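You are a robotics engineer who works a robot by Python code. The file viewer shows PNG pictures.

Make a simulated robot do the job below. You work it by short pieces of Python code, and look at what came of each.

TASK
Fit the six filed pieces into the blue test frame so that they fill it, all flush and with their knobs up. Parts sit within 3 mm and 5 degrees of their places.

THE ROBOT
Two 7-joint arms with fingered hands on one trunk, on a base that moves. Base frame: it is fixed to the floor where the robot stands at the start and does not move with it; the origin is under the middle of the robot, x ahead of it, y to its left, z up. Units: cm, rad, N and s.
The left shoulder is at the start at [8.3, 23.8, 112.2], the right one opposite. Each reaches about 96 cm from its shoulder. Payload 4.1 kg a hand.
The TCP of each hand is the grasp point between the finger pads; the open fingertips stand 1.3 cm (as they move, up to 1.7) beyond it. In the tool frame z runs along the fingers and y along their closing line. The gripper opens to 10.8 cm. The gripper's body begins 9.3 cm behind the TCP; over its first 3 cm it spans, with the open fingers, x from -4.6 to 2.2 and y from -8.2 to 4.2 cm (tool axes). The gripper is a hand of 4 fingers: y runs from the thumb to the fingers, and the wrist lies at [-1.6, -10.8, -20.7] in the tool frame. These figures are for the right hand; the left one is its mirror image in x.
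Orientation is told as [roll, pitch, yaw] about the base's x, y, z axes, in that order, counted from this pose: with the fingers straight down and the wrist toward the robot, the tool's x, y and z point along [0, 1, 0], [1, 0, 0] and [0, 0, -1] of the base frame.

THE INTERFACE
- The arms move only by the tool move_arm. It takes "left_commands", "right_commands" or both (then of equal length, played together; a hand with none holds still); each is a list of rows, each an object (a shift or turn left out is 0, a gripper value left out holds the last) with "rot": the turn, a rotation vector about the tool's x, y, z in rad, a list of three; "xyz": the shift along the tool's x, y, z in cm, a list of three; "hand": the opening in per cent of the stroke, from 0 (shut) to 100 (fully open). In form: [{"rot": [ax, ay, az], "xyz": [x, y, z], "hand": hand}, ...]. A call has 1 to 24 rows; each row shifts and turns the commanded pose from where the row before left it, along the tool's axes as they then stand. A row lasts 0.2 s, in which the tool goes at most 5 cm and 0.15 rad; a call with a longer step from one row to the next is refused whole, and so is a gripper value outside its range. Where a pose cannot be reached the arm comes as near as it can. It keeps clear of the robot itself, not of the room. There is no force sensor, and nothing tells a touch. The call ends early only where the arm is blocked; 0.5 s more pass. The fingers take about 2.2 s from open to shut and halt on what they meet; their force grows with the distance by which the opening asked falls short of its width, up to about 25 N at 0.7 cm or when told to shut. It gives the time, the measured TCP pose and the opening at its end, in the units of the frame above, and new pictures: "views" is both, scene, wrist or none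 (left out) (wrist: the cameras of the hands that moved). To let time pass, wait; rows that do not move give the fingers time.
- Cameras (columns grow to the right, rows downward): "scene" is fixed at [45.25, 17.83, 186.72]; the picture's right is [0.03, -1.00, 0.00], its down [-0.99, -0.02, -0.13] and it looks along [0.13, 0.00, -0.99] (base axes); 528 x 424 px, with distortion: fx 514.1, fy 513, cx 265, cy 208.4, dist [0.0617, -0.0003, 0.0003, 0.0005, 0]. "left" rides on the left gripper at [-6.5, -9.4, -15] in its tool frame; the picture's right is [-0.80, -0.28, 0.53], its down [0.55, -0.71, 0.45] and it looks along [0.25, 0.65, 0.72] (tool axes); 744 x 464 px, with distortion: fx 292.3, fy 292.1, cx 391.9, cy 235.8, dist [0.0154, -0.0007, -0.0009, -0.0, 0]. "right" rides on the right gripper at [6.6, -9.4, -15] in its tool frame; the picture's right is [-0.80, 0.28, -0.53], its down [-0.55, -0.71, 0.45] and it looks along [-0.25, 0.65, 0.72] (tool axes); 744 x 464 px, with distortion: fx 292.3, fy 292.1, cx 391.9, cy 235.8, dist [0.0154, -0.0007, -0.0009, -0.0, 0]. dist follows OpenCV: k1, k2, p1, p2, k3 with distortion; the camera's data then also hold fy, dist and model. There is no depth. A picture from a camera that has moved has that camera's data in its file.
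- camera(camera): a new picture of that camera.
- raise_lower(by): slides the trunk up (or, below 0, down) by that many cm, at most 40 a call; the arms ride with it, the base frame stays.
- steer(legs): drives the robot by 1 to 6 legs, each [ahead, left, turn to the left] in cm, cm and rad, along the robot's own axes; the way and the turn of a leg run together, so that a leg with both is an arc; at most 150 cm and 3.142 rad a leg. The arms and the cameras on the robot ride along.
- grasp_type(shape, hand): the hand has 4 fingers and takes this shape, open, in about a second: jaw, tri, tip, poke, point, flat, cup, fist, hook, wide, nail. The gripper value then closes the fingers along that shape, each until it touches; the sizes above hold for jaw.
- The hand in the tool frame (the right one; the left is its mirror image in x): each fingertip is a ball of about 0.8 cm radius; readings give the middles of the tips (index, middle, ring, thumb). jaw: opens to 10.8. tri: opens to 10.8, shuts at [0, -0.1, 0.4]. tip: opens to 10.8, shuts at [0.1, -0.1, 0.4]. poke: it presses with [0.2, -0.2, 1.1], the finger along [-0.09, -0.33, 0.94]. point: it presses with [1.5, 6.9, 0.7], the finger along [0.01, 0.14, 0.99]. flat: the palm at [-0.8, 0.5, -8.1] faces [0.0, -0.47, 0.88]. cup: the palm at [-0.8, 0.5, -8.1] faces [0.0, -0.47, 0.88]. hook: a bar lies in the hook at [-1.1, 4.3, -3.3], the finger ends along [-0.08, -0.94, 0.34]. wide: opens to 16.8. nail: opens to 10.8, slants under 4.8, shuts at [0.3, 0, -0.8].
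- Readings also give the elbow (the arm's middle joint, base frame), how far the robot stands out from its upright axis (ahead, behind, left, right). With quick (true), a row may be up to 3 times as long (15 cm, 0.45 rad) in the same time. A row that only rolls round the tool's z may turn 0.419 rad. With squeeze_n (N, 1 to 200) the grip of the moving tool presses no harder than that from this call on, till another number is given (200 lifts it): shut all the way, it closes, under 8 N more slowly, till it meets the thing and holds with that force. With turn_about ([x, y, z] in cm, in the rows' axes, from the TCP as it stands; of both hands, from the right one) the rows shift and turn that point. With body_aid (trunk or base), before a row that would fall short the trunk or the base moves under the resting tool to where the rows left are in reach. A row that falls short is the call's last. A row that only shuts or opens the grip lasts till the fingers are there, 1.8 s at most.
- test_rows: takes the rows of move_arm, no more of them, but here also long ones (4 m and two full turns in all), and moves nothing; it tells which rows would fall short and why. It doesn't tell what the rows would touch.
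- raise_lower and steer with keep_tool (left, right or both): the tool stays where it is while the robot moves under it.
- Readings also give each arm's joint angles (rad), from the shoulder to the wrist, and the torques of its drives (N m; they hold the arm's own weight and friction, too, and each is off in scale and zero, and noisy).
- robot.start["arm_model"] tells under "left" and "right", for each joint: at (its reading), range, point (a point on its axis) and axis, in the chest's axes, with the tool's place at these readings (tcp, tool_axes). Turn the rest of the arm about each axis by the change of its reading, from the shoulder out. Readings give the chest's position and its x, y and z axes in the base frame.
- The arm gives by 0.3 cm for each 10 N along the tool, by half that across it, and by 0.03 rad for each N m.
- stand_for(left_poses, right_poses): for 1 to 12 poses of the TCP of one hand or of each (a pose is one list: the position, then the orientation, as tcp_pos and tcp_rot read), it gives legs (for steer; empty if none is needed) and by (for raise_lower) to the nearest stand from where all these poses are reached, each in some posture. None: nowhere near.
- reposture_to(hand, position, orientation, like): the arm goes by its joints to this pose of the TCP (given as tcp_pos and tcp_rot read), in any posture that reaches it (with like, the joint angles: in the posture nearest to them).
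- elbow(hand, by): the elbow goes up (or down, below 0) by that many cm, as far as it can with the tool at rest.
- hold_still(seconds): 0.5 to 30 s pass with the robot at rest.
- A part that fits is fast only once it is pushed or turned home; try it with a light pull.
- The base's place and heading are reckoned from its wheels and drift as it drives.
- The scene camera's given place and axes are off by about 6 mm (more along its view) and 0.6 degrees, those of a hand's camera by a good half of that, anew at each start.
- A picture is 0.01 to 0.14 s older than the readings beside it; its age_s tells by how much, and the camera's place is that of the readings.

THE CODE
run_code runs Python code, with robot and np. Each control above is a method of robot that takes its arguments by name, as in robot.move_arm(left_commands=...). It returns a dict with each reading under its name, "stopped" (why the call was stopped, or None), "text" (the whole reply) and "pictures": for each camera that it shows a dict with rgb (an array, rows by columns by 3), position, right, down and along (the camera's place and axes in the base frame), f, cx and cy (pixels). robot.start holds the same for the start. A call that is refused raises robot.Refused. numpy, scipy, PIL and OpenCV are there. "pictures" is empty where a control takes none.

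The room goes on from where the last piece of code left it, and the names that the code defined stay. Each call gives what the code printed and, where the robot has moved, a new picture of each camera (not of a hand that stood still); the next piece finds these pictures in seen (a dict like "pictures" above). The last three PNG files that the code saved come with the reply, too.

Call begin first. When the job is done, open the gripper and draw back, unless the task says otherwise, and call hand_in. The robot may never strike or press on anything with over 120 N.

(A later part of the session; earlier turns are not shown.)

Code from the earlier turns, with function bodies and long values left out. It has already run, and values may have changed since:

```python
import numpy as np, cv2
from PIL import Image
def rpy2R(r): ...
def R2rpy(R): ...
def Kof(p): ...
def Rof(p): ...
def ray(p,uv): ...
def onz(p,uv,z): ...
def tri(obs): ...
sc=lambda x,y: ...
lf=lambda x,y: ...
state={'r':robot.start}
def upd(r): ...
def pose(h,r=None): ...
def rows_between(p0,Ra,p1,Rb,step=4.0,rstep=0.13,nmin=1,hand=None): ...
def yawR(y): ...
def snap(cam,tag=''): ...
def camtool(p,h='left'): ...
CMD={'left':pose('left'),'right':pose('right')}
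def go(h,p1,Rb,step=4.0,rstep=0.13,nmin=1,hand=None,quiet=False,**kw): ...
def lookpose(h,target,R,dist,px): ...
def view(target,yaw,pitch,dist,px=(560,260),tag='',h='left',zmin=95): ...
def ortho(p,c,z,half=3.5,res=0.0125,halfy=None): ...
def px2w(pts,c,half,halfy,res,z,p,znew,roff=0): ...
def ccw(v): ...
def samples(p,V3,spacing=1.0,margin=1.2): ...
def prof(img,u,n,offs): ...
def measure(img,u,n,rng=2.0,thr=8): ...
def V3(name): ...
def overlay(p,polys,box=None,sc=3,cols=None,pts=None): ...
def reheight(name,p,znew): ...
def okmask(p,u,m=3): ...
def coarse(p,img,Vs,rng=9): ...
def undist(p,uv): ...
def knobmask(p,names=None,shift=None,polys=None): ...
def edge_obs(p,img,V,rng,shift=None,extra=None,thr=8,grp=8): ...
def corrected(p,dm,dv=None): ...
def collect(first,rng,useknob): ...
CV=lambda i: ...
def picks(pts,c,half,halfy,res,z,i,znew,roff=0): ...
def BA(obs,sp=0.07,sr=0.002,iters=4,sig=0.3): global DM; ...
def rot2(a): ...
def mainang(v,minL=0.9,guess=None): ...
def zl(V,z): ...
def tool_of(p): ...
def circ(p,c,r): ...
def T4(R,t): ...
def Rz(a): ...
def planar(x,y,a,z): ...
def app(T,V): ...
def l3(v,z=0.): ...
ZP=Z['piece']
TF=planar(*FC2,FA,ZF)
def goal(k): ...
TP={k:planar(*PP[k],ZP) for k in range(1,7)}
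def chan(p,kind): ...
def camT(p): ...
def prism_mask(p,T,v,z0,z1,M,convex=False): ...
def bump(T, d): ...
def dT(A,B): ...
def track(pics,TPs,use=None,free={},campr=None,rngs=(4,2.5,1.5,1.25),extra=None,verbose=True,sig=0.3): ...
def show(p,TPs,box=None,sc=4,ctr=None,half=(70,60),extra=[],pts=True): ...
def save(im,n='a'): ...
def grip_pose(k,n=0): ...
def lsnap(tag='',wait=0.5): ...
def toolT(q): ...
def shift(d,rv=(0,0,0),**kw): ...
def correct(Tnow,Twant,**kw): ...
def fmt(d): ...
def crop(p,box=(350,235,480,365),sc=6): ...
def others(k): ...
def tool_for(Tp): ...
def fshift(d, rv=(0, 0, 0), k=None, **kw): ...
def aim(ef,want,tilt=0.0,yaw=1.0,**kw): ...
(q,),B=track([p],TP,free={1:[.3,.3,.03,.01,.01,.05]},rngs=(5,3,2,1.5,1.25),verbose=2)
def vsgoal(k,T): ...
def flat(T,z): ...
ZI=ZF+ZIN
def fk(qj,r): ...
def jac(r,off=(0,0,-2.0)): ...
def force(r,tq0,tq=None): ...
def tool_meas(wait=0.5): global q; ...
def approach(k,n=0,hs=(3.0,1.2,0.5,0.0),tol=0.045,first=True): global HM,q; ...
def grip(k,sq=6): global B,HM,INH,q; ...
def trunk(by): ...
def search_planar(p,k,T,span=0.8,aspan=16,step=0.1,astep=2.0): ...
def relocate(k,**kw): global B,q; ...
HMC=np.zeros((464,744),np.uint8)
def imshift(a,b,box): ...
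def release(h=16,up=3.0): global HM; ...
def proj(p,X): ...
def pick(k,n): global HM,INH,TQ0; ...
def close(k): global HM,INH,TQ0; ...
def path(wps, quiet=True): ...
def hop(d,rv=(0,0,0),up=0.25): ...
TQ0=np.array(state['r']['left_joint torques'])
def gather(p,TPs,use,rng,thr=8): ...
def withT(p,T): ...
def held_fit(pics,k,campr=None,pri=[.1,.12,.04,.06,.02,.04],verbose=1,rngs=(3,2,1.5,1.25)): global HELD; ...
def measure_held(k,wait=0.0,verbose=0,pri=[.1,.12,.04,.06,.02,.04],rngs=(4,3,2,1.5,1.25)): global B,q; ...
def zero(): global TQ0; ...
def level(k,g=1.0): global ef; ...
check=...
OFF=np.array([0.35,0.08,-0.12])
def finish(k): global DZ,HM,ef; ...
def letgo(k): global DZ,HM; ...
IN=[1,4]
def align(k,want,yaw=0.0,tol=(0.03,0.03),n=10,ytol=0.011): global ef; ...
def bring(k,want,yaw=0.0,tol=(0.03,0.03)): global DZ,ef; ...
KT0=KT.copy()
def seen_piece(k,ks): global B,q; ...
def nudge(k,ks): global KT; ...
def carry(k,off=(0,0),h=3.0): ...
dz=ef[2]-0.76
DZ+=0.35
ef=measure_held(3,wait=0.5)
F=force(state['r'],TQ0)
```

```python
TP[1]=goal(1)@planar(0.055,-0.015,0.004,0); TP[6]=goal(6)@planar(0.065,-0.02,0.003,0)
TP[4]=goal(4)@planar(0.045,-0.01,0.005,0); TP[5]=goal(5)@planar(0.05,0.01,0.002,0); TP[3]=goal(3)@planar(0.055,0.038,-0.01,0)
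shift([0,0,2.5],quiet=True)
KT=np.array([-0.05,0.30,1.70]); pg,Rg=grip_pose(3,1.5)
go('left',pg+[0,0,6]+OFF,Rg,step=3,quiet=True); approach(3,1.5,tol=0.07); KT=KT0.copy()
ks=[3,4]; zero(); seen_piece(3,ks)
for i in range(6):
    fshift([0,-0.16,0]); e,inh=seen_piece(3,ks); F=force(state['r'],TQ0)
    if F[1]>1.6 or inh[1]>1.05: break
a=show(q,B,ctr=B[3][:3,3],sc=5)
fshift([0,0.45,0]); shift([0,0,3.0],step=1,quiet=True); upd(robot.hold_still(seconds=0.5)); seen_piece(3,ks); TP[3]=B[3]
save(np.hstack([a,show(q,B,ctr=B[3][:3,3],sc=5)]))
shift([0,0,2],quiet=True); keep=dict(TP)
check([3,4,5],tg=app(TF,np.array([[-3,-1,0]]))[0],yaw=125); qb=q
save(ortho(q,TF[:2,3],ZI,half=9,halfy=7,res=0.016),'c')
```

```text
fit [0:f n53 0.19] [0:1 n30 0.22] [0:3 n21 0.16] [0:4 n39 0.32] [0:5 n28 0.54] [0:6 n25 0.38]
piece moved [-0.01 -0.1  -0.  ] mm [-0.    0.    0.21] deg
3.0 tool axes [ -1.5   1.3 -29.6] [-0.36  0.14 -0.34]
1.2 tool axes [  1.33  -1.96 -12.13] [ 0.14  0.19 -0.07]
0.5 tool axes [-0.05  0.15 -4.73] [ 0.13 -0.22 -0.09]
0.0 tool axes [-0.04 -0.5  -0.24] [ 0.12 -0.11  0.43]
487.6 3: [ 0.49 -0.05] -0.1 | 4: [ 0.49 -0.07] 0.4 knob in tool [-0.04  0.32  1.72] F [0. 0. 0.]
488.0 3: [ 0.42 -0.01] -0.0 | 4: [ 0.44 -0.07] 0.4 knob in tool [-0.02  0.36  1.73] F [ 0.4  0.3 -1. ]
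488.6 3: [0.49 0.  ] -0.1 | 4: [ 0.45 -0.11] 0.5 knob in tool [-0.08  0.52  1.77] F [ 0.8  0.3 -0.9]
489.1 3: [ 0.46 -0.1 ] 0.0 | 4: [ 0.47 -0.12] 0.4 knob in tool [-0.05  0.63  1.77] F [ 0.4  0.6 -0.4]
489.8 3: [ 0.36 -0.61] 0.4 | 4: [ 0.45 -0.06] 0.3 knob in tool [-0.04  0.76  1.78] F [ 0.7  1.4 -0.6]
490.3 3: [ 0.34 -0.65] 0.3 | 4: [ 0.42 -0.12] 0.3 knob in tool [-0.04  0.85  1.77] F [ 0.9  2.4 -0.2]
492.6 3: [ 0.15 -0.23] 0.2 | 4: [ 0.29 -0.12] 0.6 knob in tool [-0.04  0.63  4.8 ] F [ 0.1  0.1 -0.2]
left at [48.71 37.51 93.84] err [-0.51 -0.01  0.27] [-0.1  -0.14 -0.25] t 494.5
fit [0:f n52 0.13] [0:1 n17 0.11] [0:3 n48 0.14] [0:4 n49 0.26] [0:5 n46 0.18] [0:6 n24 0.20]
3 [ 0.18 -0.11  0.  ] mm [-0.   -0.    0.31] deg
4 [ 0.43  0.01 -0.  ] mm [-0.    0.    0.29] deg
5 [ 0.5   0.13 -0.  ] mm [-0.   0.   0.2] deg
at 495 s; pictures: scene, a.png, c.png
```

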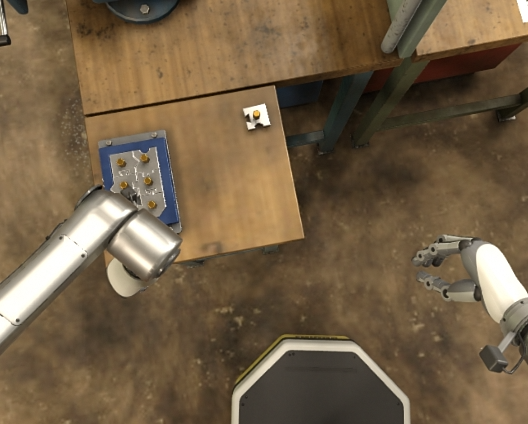

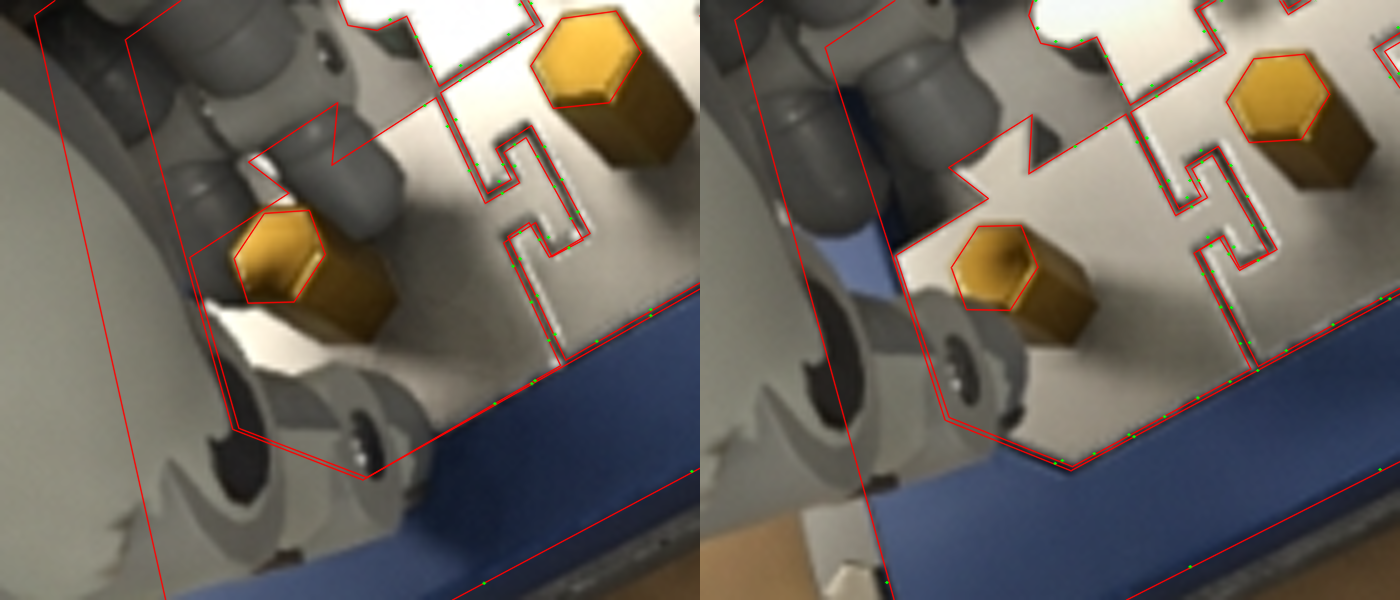

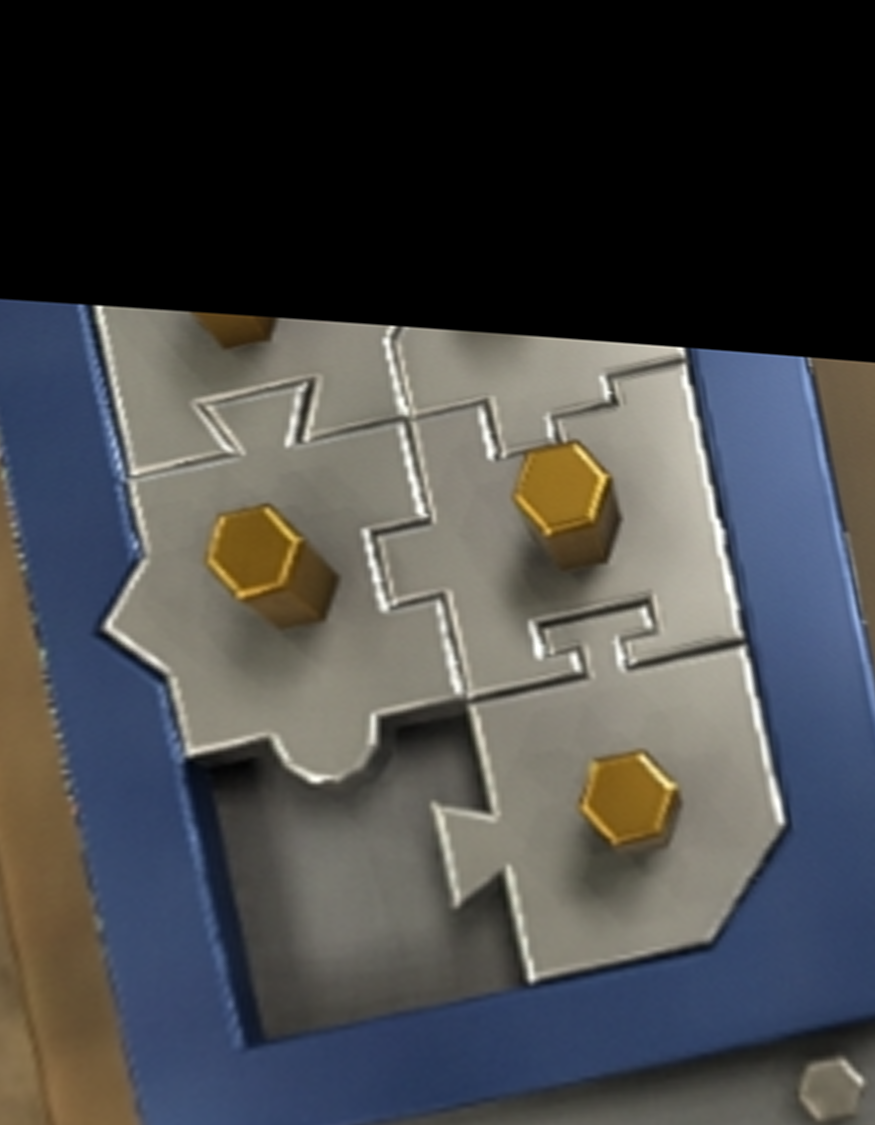

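```python
TP[3]=goal(3)@planar(0.02,-0.018,0.005,0)
pg,Rg=grip_pose(2,-2.5)
print(robot.test_rows(left_commands=rows_between(*CMD['left'],pg+[0,0,7],Rg,step=8,rstep=0.3)+rows_between(pg+[0,0,7],Rg,pg,Rg,step=8))['text'])
Tg=pick(2,-2.5); a=show(q,TP,ctr=TP[2][:3,3],sc=5); qpre=q
upd(robot.move_arm(left_commands=[{'hand':7}],squeeze_n=12)); upd(robot.hold_still(seconds=0.5))
upd(robot.move_arm(left_commands=[{'hand':0}],squeeze_n=12)); r=upd(robot.hold_still(seconds=1.0)); HM=HMC
print(r['left_opening'],r['left_fingertips'])
p=lsnap('grip2',0); q=withT(p,camT(qpre))
save(np.hstack([a,show(q,TP,ctr=TP[2][:3,3],sc=5)]))
```

```text
every row is in reach
left fingertips at the last pose, as now bent (base frame): [[78.9, 20.3, 88.3], [77.7, 21.6, 88.3], [74.6, 21.1, 94.7], [75.9, 18.6, 88.4]]
left at [77.33 19.81 95.56] err [-0.62 -0.17  0.07] [-0.2   0.2  -0.34] t 498.9
[1.873, 0.737, -1.937, 1.147, -1.651, 1.237, -1.555] [43.78, 33.27, 127.76]
fit [0:f n25 0.36] [0:1 n11 0.32] [0:2 n13 0.25] [0:3 n18 0.19] [0:4 n15 0.35] [0:5 n5 0.24]
piece moved [ 0.02 -0.02  0.  ] mm [ 0.   -0.    0.32] deg
3.0 tool axes [ -0.43  -1.02 -27.6 ] [-0.19  0.1  -0.14]
1.2 tool axes [  0.67  -0.48 -13.02] [0.27 0.26 0.07]
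0.5 tool axes [-0.04  0.51 -5.7 ] [-0.2  -0.23  0.07]
0.0 tool axes [ 0.22 -0.09 -0.09] [-0.25 -0.26  0.03]
0.63 [[-0.96, 1.02, 0.4], [1.09, 0.93, 0.4], [2.77, -0.52, -7.09], [-0.11, -1.0, 0.24]]
at 508 s; pictures: scene, left, a.png
```

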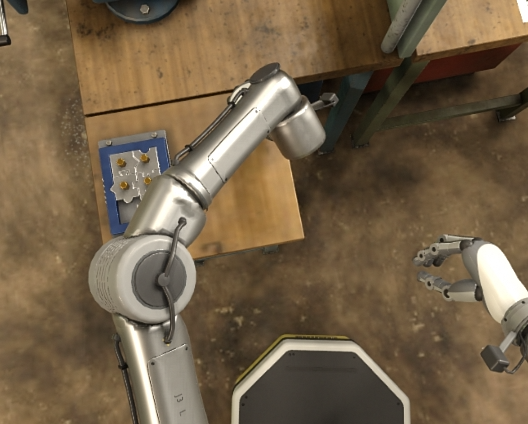

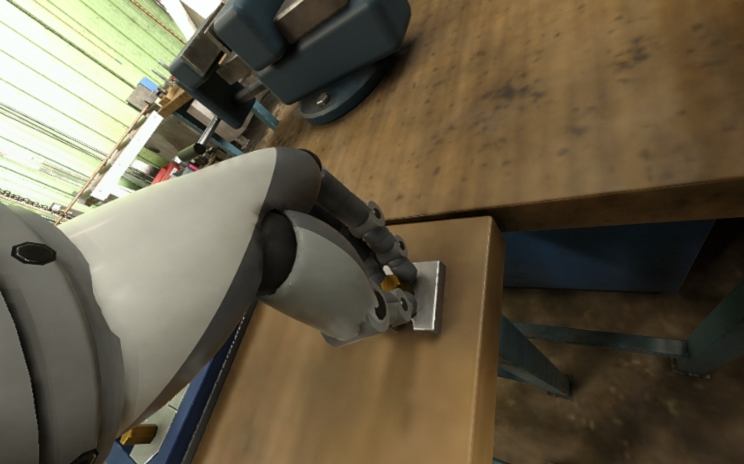

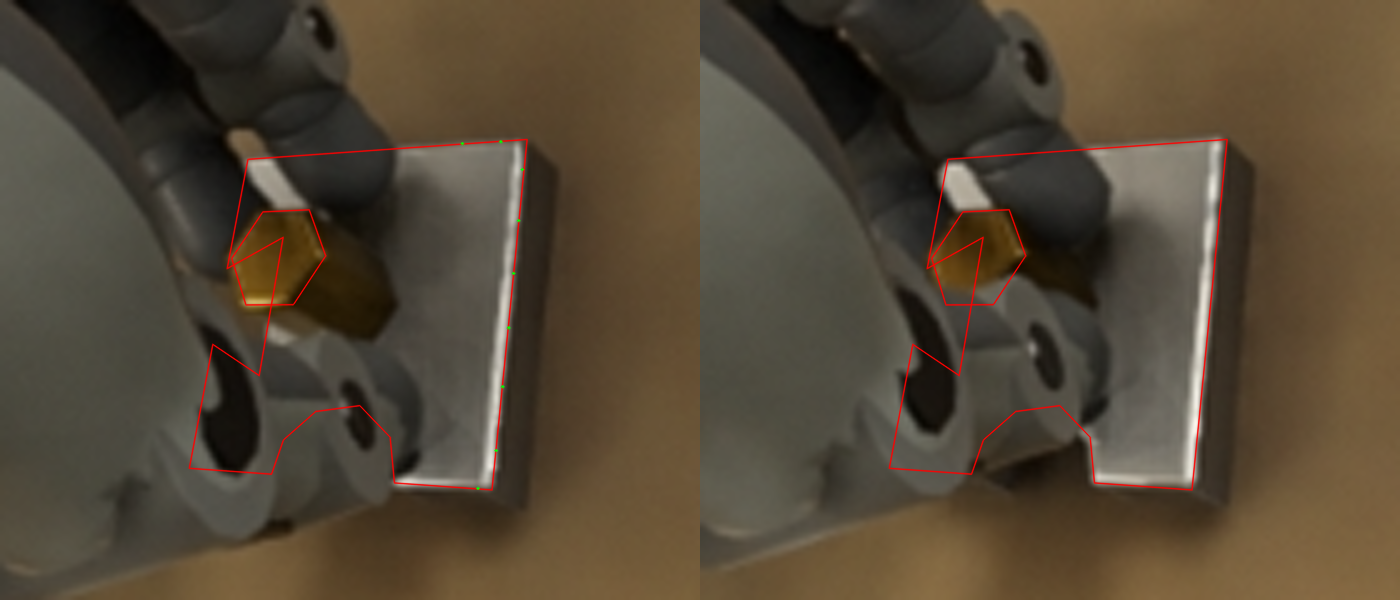

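```python
INH=np.linalg.inv(toolT(qpre))@TP[2]
p0,Ra=CMD['left']; Rb=Rz(np.radians(-20))@Ra; p1=np.array([63.5,26.5,p0[2]])
path([(p0+[0,0,1],Ra,.5,.1),(p0+[0,0,2.5],Ra,1,.1),(p1+[0,0,2.5],Rb,2.5,.1),(p1+[0,0,0.5],Rb,0.7,.1)])
zero(); r=shift([0,0,-0.5],step=0.25); print(force(state['r'],TQ0).round(1),r['left_tcp_pos'])
p=lsnap('put2',0); Tnow=toolT(p)@INH; print(Tnow[:3,3])
if Tnow[2,3]>ZP+0.12: shift([0,0,-0.17]); print(force(state['r'],TQ0).round(1))
upd(robot.move_arm(left_commands=[{'hand':8}])); upd(robot.hold_still(seconds=0.5))
release(16,3.0); shift([0,0,3],quiet=True)
TP[2]=flat(Tnow,ZP)
view(TP[2][:3,3]+[0,3,0],110,18,24,px=(560,280),tag='chk',zmin=93)
relocate(2,span=0.6,aspan=8); print(TP[2][:3,3])
save(show(q,TP,ctr=TP[2][:3,3],sc=6))
```

```text
left at [62.89 26.5  88.86] err [-0.61  0.    0.3 ] [-0.08  0.35 -0.14] t 512.6
[-0.1  0.4  1.3] [62.89, 26.5, 88.86]
[63.19562726 26.49127993 87.11688749]
left at [63.02 26.4  88.64] err [-0.48 -0.1   0.25] [-0.19  0.3  -0.14] t 513.3
[-0.5  0.5  4.1]
left at [52.79 29.91 93.76] err [-0.5  -0.02  0.09] [-0.06  0.03 -0.24] t 520.9
fit [0:f n66 0.16] [0:1 n26 0.20] [0:2 n35 0.12] [0:3 n33 0.18] [0:4 n34 0.30] [0:5 n35 0.29] [0:6 n28 0.37]
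score 0.92 vs place [  13.23 -180.18   -7.89] mm [  0.     0.   164.27] deg
[63.32422345 26.59341855 86.9894023 ]
at 522 s; pictures: scene, left, a.png
```

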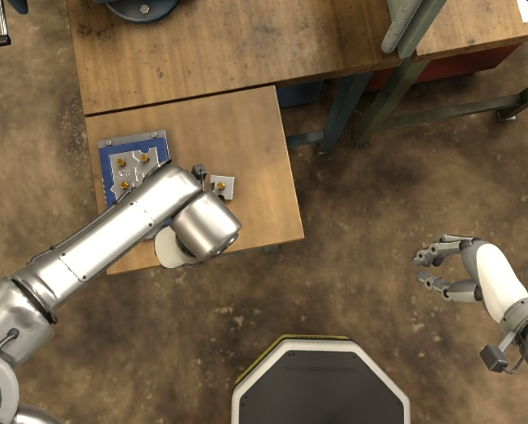

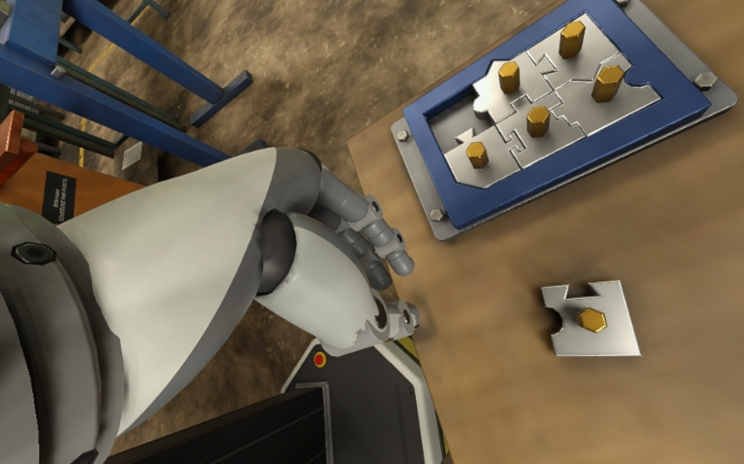

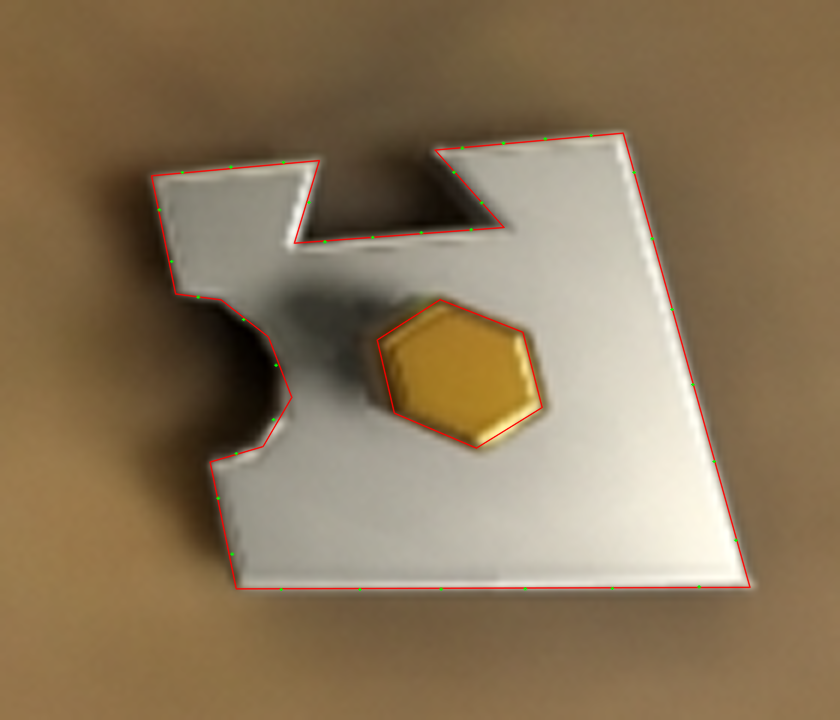

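```python
Tg=pick(2,0.5); a=show(q,TP,ctr=TP[2][:3,3],sc=5)
close(2); save(np.hstack([a,show(q,TP,ctr=TP[2][:3,3],sc=5)]))
```

```text
left at [63.58 26.64 95.46] err [-0.38 -0.09 -0.03] [-0.23  0.08 -0.24] t 525.9
[1.758, 0.881, -2.147, 0.979, -0.478, 1.735, 0.604] [42.19, 39.73, 124.21]
fit [0:f n28 0.13] [0:1 n19 0.29] [0:2 n19 0.13] [0:3 n54 0.16] [0:4 n44 0.30] [0:5 n7 0.74]
piece moved [ 0.13 -0.07  0.  ] mm [0.   0.   0.04] deg
3.0 tool axes [  0.91   0.29 -29.12] [-0.09 -0.03 -0.51]
1.2 tool axes [  0.56  -1.07 -12.79] [-0.08 -0.04 -0.08]
0.5 tool axes [-0.13  0.09 -4.64] [-0.06 -0.02 -0.11]
0.0 tool axes [0.06 1.2  0.77] [0.33 0.12 0.41]
0 tool axes [-0.28 -0.77  0.5 ] [0.31 0.06 0.38]
fit [0:f n17 0.37] [0:1 n20 0.16] [0:2 n18 0.17] [0:3 n55 0.23] [0:4 n45 0.35] [0:5 n1 0.95]
score 0.84 vs place [  13.26 -179.71   -7.89] mm [  0.   -0.  165.4] deg
in hand [-0.094  0.398  1.575] 0.72 [[-1.01, 1.14, 0.42], [1.03, 1.0, 0.4], [2.69, -0.46, -7.11], [-0.18, -1.0, 0.19]]
at 536 s; pictures: scene, left, a.png
```

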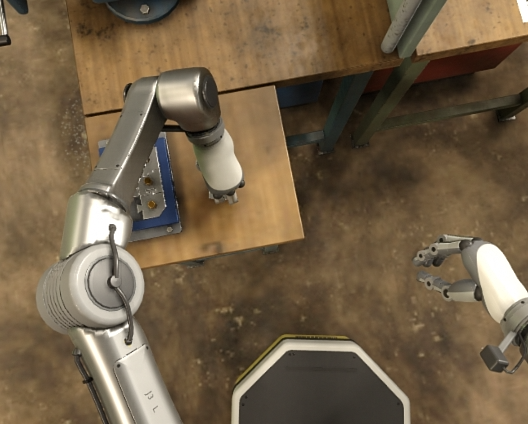

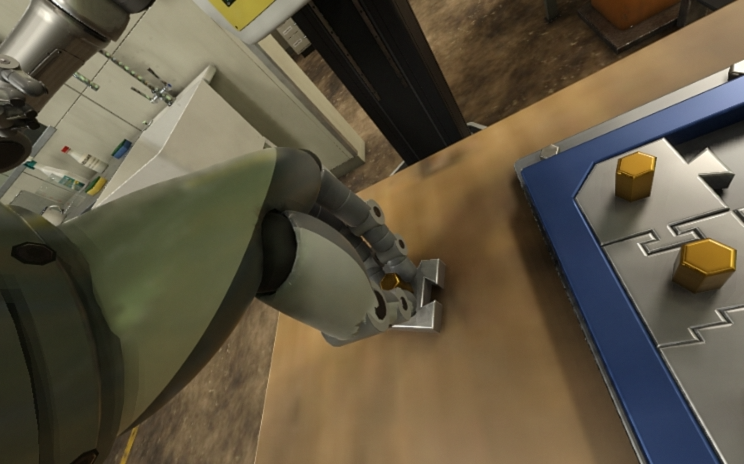

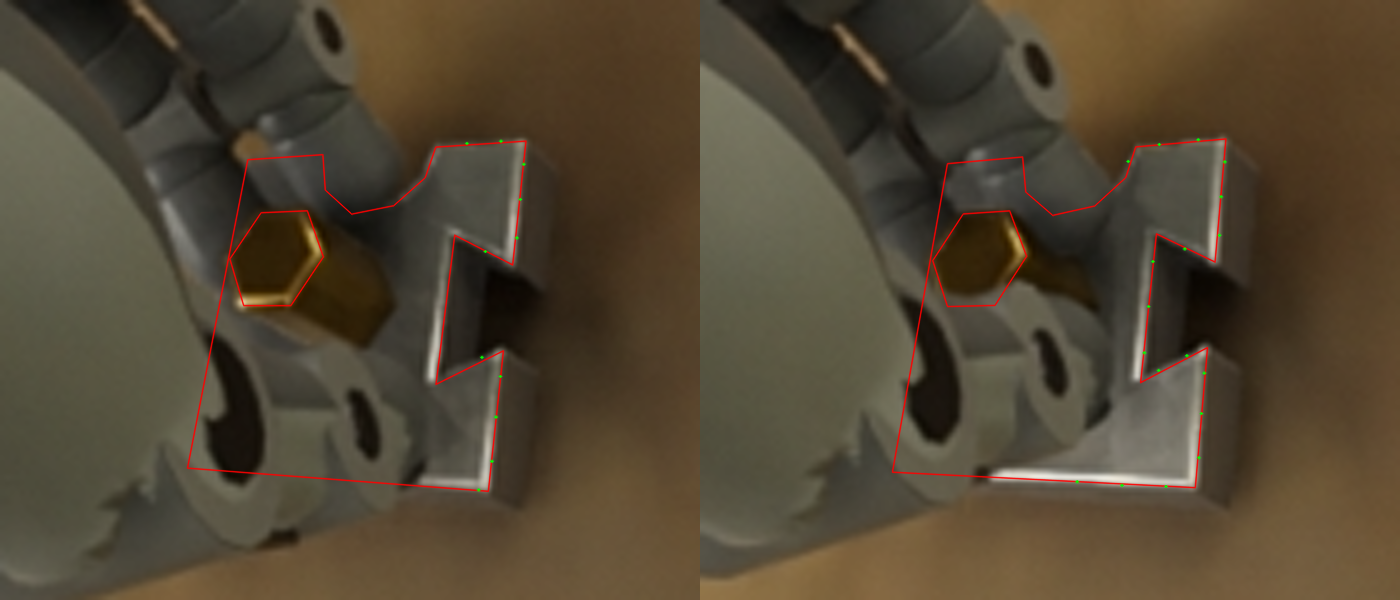

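```python
ok=bring(2,[0.02,-0.03],yaw=0.002,tol=(0.038,0.032))
```

```text
543.6 piece [-1.29 -1.71 27.63] mm [-1.78  1.76  1.42] deg | slip(tool) [-0.39 -1.09  0.01] mm [ 2.34 -0.75 -1.87] deg | t-c [-4.3 -0.6 -1.2] | F [0. 0. 0.]
544.7 piece [ 0.34 -0.68 14.49] mm [-0.56  0.67  0.3 ] deg | slip(tool) [-0.39 -1.14 -0.01] mm [ 2.43 -0.82 -1.94] deg | t-c [-4.1 -1.  -1.7] | F [0. 0. 0.]
545.6 piece [-0.    0.53 13.72] mm [-0.52  0.72  0.02] deg | slip(tool) [-0.53 -1.13 -0.03] mm [ 2.47 -0.71 -1.66] deg | t-c [-4.3  0.  -1. ] | F [-0.1  0.1  0.4]
546.5 piece [ 0.91  0.39 13.78] mm [-0.17  1.78 -0.23] deg | slip(tool) [-0.49 -0.92  0.08] mm [ 3.23  0.04 -1.4 ] deg | t-c [-3.7  0.1 -0.4] | F [ 0.1 -0.  -0.1]
547.4 piece [ 1.16 -0.32 14.  ] mm [-0.2   1.76 -0.79] deg | slip(tool) [-0.55 -0.92  0.06] mm [ 3.26 -0.02 -0.83] deg | t-c [-3.2 -0.3  0. ] | F [-0.2  0.   0.6]
548.3 piece [ 0.39  0.23 13.32] mm [-0.34  1.92 -0.3 ] deg | slip(tool) [-0.55 -0.94  0.06] mm [ 3.33  0.01 -0.83] deg | t-c [-3.7  0.3 -0.4] | F [-0.   0.   0.4]
549.2 piece [ 0.29 -0.07 12.82] mm [-0.57  3.11  1.46] deg | slip(tool) [-0.15 -0.9   0.13] mm [ 4.46  0.37 -2.56] deg | t-c [-3.5 -0.1 -0.5] | F [0.2 0.1 0.1]
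550.1 piece [-0.01  0.49 13.33] mm [-0.79  2.64  0.53] deg | slip(tool) [-0.14 -1.11  0.08] mm [ 4.44  0.24 -2.13] deg | t-c [-3.5  0.7 -0. ] | F [ 0.3  0.  -0.3]
551.0 piece [-1.18  0.56 12.79] mm [-0.89  2.89  1.01] deg | slip(tool) [ 0.08 -1.02  0.07] mm [ 4.63  0.32 -3.14] deg | t-c [-4.7  0.7 -0.5] | F [ 0.1 -0.1  0.7]
551.9 piece [-0.72  1.29 12.04] mm [-0.35  1.75  0.84] deg | slip(tool) [ 0.14 -0.99  0.05] mm [ 3.64 -0.22 -3.49] deg | t-c [-4.7  1.5 -1.4] | F [-0.3 -0.3  0.7]
552.8 piece [ 0.1  -0.55 12.67] mm [-1.05  2.02 -1.04] deg | slip(tool) [-0.49 -1.17 -0.  ] mm [ 4.14 -0.69 -2.15] deg | t-c [-4.3  0.9 -1. ] | F [-0.  -0.1  0.7]
553.7 piece [ 0.21 -1.18 13.58] mm [-1.13  2.95 -0.36] deg | slip(tool) [-0.55 -1.16  0.04] mm [ 4.86 -0.35 -2.28] deg | t-c [-4.4  0.5 -0.1] | F [-0.8  0.2  1.9]
False
at 554 s; pictures: scene, left, a.png
```

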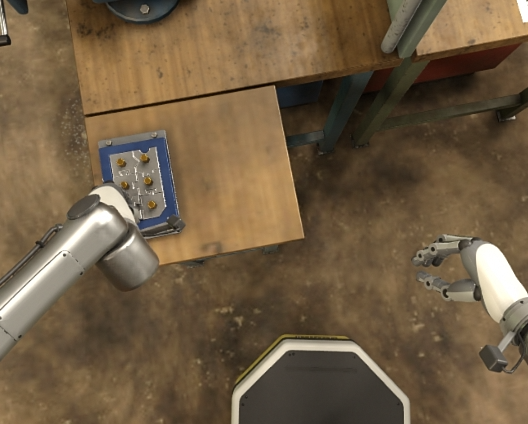

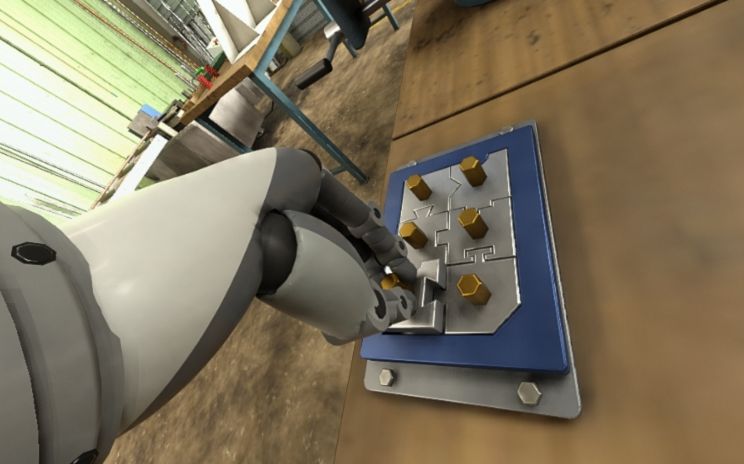

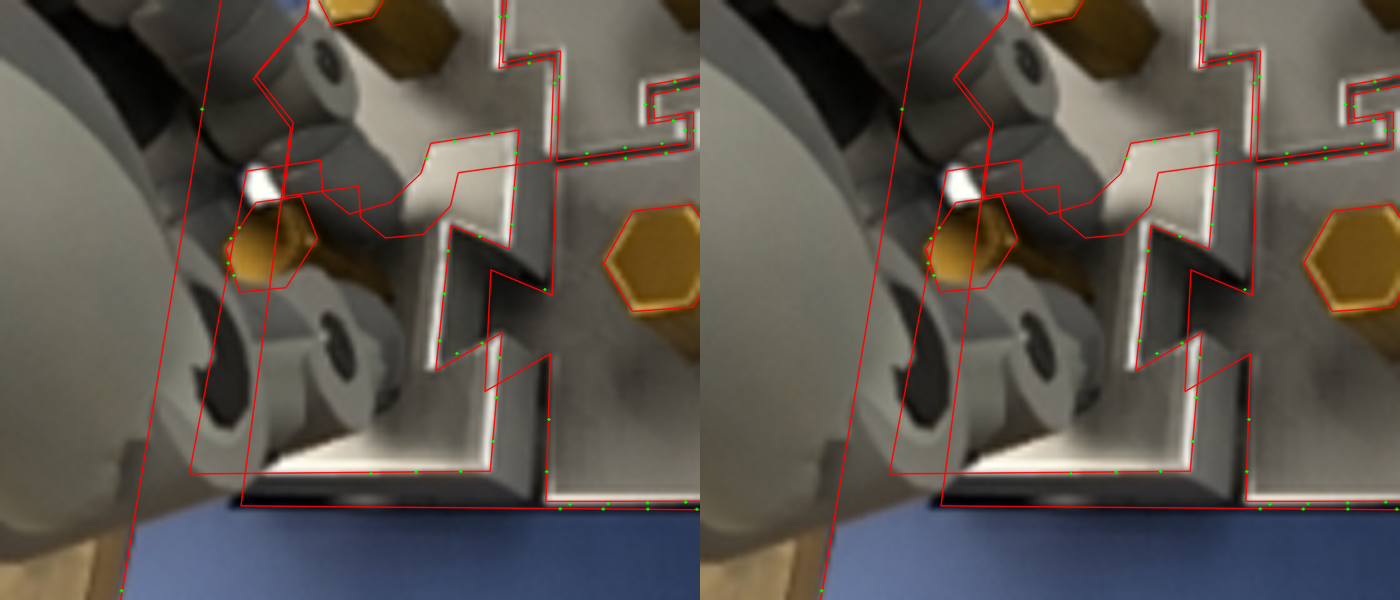

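```python
hop([0,0.05,0],[-0.75*ef[3],-0.75*ef[4],0]); zero(); ef=measure_held(2)
ok=align(2,[0.02,-0.025,1.27],yaw=0.002,tol=(0.045,0.036),ytol=0.014); print(ok)
a=show(q,B,ctr=B[2][:3,3],sc=5)
if ok:
    zero(); dz=ef[2]-0.75; trunk(-dz); DZ=dz; ef=measure_held(2,wait=0.5)
save(np.hstack([a,show(q,B,ctr=B[2][:3,3],sc=5)]))
```

```text
554.6 piece [ 0.36 -0.03 14.18] mm [-0.31  0.49 -0.32] deg | slip(tool) [-0.57 -1.16  0.05] mm [ 4.9  -0.39 -2.32] deg | t-c [-4.3  1.1  0.5] | F [0. 0. 0.]
555.5 piece [-0.04 -0.92 12.61] mm [-0.46  0.54  0.12] deg | slip(tool) [-0.58 -1.2   0.05] mm [ 4.83 -0.46 -2.28] deg | t-c [-4.5  0.5  0.4] | F [-0.2  0.2 -0.1]
556.4 piece [ 1.56 -0.93 12.2 ] mm [-0.18  0.16  0.12] deg | slip(tool) [-0.59 -1.12  0.05] mm [ 4.43 -0.43 -2.28] deg | t-c [-3.1  0.1 -0. ] | F [ 0.5 -0.1 -0.6]
557.3 piece [-0.19 -0.35 12.03] mm [-0.35  0.6   0.22] deg | slip(tool) [-0.58 -1.16  0.06] mm [ 4.81 -0.34 -2.34] deg | t-c [-4.3  0.5 -0.4] | F [ 0.8  0.1 -1.1]
True
558.6 piece [ 0.08 -0.29  7.64] mm [-0.27  0.46  0.22] deg | slip(tool) [-0.58 -1.17  0.07] mm [ 4.64 -0.33 -2.35] deg | t-c [-4.   0.6 -0.2] | F [-0.2  0.2  0.3]
at 559 s; pictures: scene, right, left, a.png
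```

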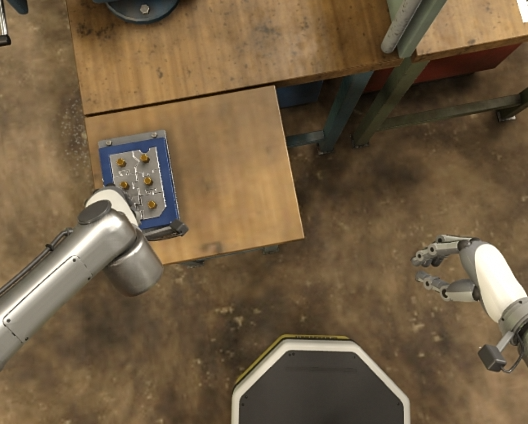

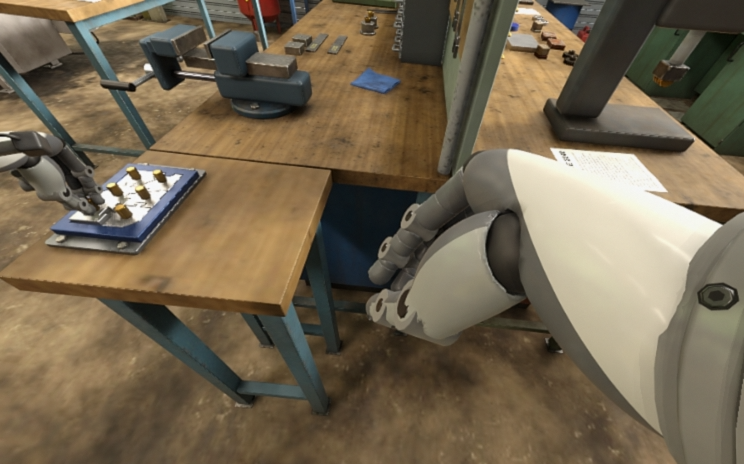

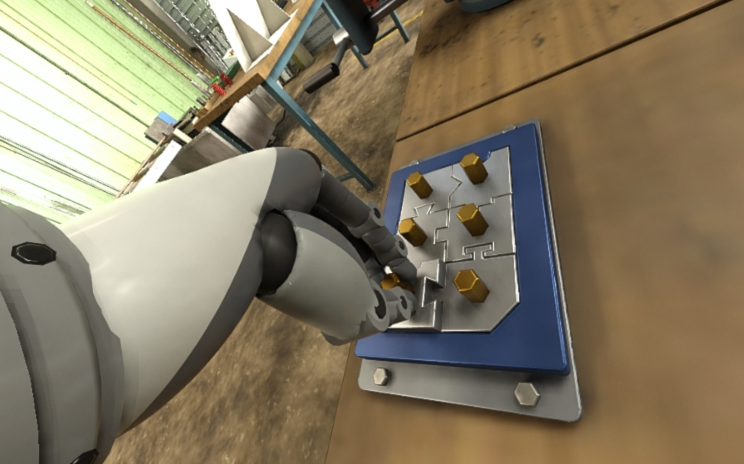

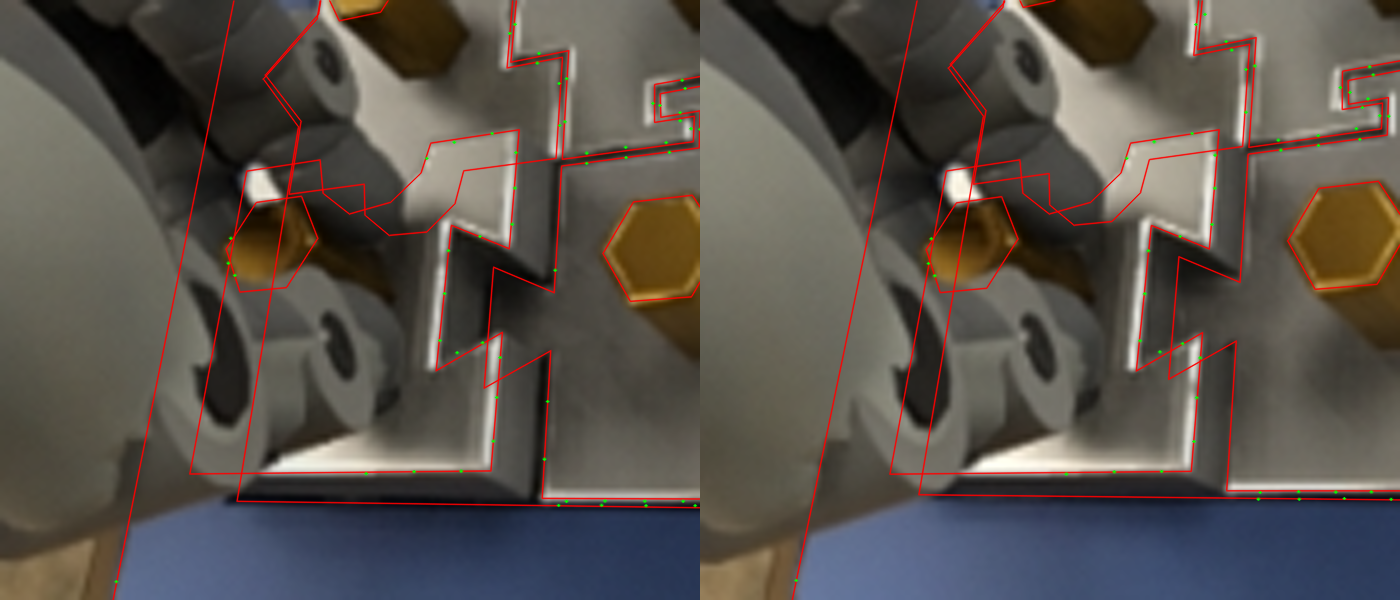

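```python
trunk(-0.35); DZ+=0.35; ef=measure_held(2,wait=0.5); F=force(state['r'],TQ0)
save(show(q,B,ctr=B[2][:3,3],sc=6))
if ef[2]<0.55 and F[2]<3.5 and np.abs(ef[3:5]).max()<0.06:
    if finish(2):
        letgo(2); FV=[]
        for tg,yaw,pitch,dist in [((0,0,0),20,18,24),((0,0,0),60,18,24),((0,-1,0),125,15,24),((0,0,0),75,-15,26),((0,0,0),20,-15,26)]:
            view(app(TF,np.array([tg],float))[0],yaw,pitch,dist,px=(570,270),tag='final',zmin=93.5); FV.append(lsnap('final',0))
        out,B=track(FV,TP,free={k:[.1,.1,.2,.05,.05,.03] for k in TP},rngs=(2,1.5,1.25),verbose=0)
        for k in sorted(B): print(k,fmt(vsgoal(k,B[k])))
        save(ortho(out[1],TF[:2,3],ZI,half=9,halfy=7,res=0.016),'b')
        save(crop(FV[3],box=(430,130,744,440),sc=4),'c')
```

```text
560.0 piece [ 0.01 -0.41  3.81] mm [0.24 0.34 0.4 ] deg | slip(tool) [-0.51 -1.14  0.09] mm [ 4.29 -0.03 -2.5 ] deg | t-c [-4.1  0.4 -0.5] | F [-0.5  0.5  0.7]
561.3 piece [-0.14 -0.11  0.96] mm [-0.08  0.38 -0.24] deg | slip(tool) [-0.34 -1.31  0.11] mm [ 4.42 -0.26 -1.87] deg | t-c [-4.   0.6  0.3] | F [-0.3  0.   1.3]
fit [0:f n50 0.19] [0:1 n21 0.32] [0:2 n19 0.12] [0:3 n37 0.20] [0:4 n30 0.22] [0:5 n17 0.24] [0:6 n19 0.15]
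  near view 1 [ 0.6  -0.19 -0.  ] mm [-0.    0.    0.24] deg
  near view 4 [ 0.37 -0.   -0.  ] mm [-0.    0.    0.61] deg
  near view 6 [ 0.28 -0.22 -0.  ] mm [-0.    0.    0.07] deg
  near view 5 [ 0.38 -0.04 -0.  ] mm [-0.    0.    0.34] deg
  near view 3 [-0.03 -0.18 -0.  ] mm [-0.   -0.    0.61] deg
  near view 2 [ 0.01 -0.13  0.  ] mm [-0.    0.   -0.51] deg
left at [62.76 53.07 94.15] err [-0.43 -0.26 -0.15] [-0.29 -0.17 -0.3 ] t 568.5
left at [55.82 50.86 94.31] err [-0.54  0.11  0.01] [-0.32 -0.   -0.47] t 571.3
left at [52.96 38.39 94.6 ] err [-0.47 -0.12  0.13] [-0.11  0.33 -0.41] t 574.4
left at [52.35 43.7  96.87] err [-0.49  0.03  0.08] [-0.11  0.2  -0.53] t 577.0
left at [57.58 51.89 96.66] err [-0.56  0.09 -0.13] [-0.22  0.46 -0.25] t 579.6
1 [ 0.59 -0.14 -0.75] mm [-0.34  0.88  0.18] deg
2 [ 0.15  0.01 -0.26] mm [ 0.03  0.67 -0.55] deg
3 [ 0.18 -0.27 -0.21] mm [-0.27  0.98  0.27] deg
4 [ 0.5  -0.08 -0.54] mm [-0.34  1.54  0.21] deg
5 [ 0.53  0.2  -0.54] mm [-0.15  2.05  0.31] deg
6 [ 0.63 -0.19 -0.53] mm [-0.28  1.3   0.23] deg
at 580 s; pictures: scene, right, left, a.png, b.png, c.png
```

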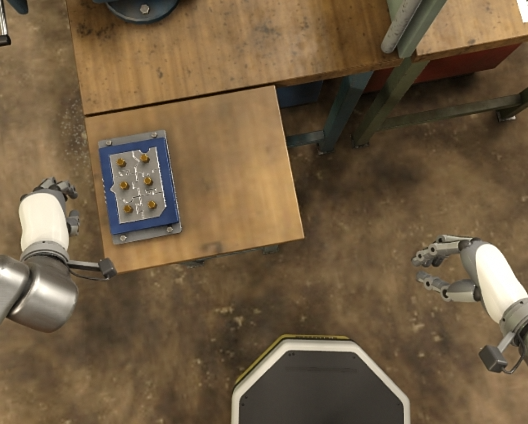

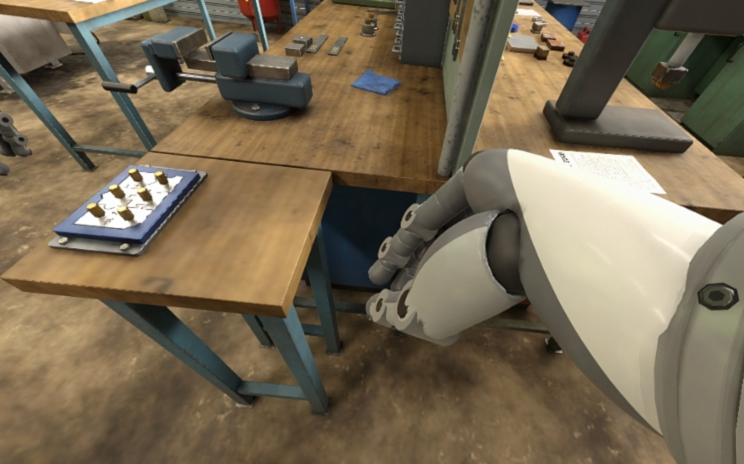

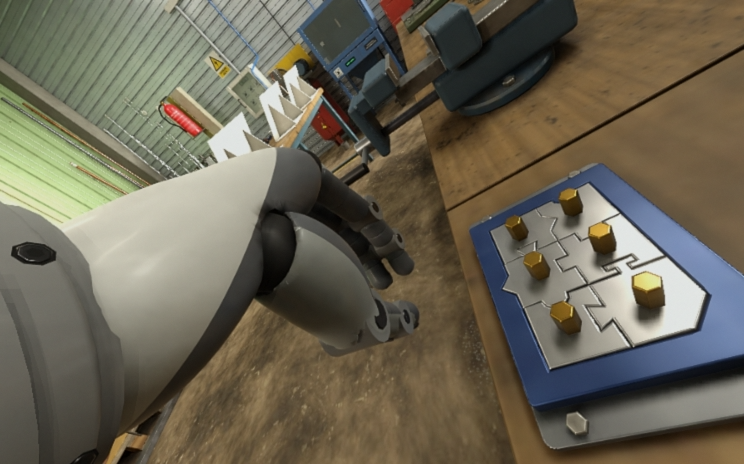

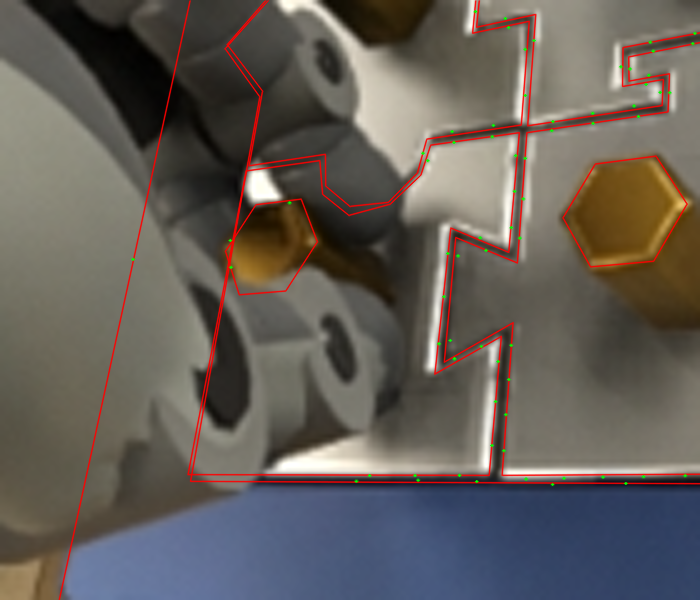

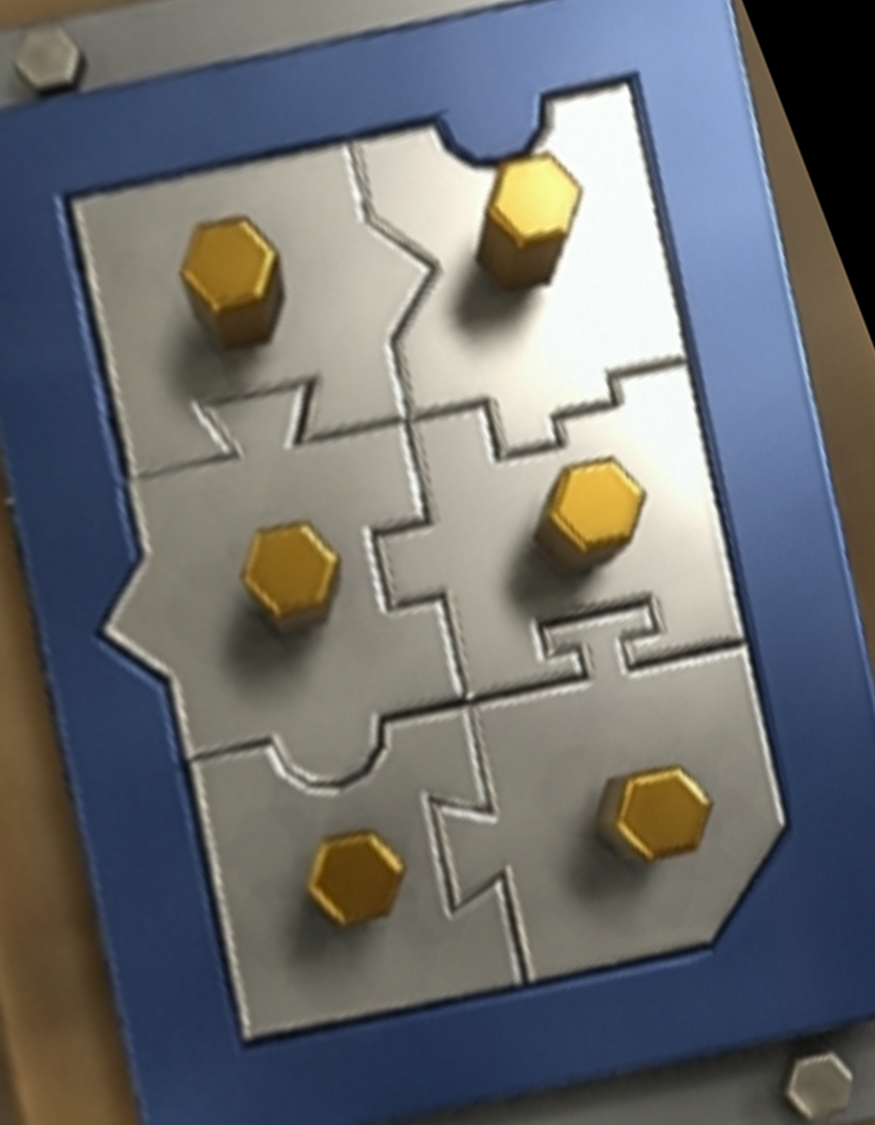

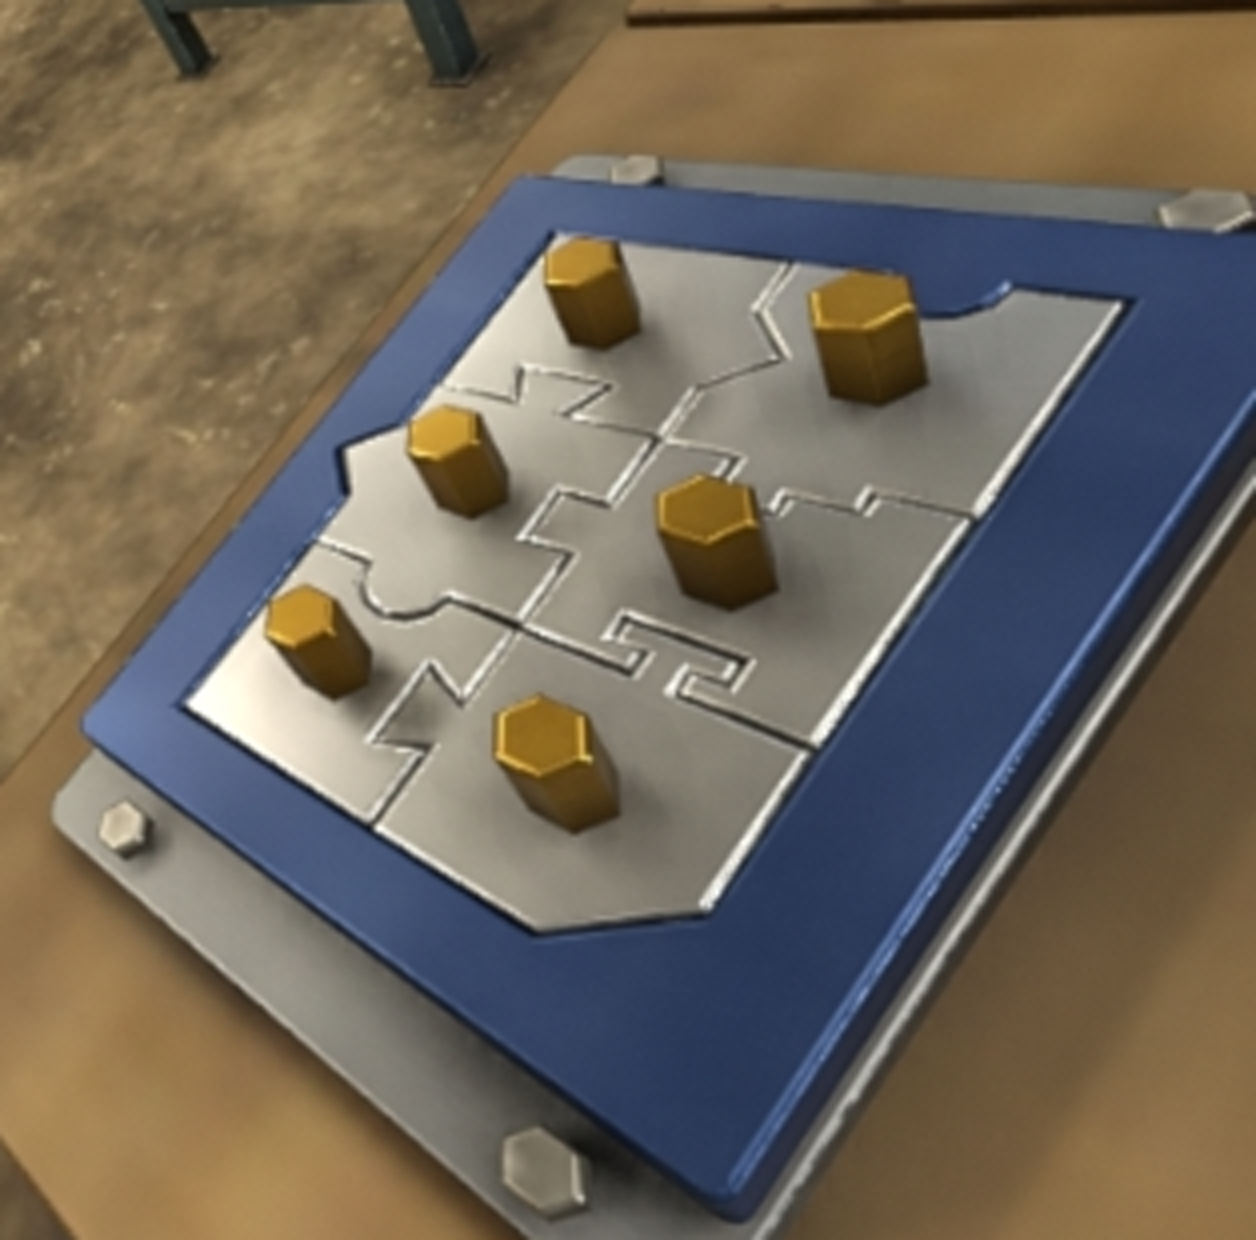

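```python
shift([0,0,6],step=2,quiet=True)
go('left',[45,50,111],yawR(np.radians(20)),step=3)
upd(robot.move_arm(left_commands=[{'hand':100}],right_commands=[{'hand':100}]))
r=upd(robot.hold_still(seconds=2.0)); print(r['left_opening'],r['right_opening'],r['left_tcp_pos'],r['right_tcp_pos'])
im=robot.camera(camera='scene')['pictures']['scene']['rgb']
Image.fromarray(im[80:280,80:320]).resize((1200,1000),Image.BICUBIC).save('a.png')
```

```text
left at [ 44.55  50.06 110.79] err [-0.45  0.06 -0.21] [-0.39 -0.26 -0.23] t 582.8
10.36 10.45 [44.55, 50.08, 110.74] [47.83, -6.21, 107.93]
at 590 s; pictures: scene, right, left, a.png
```

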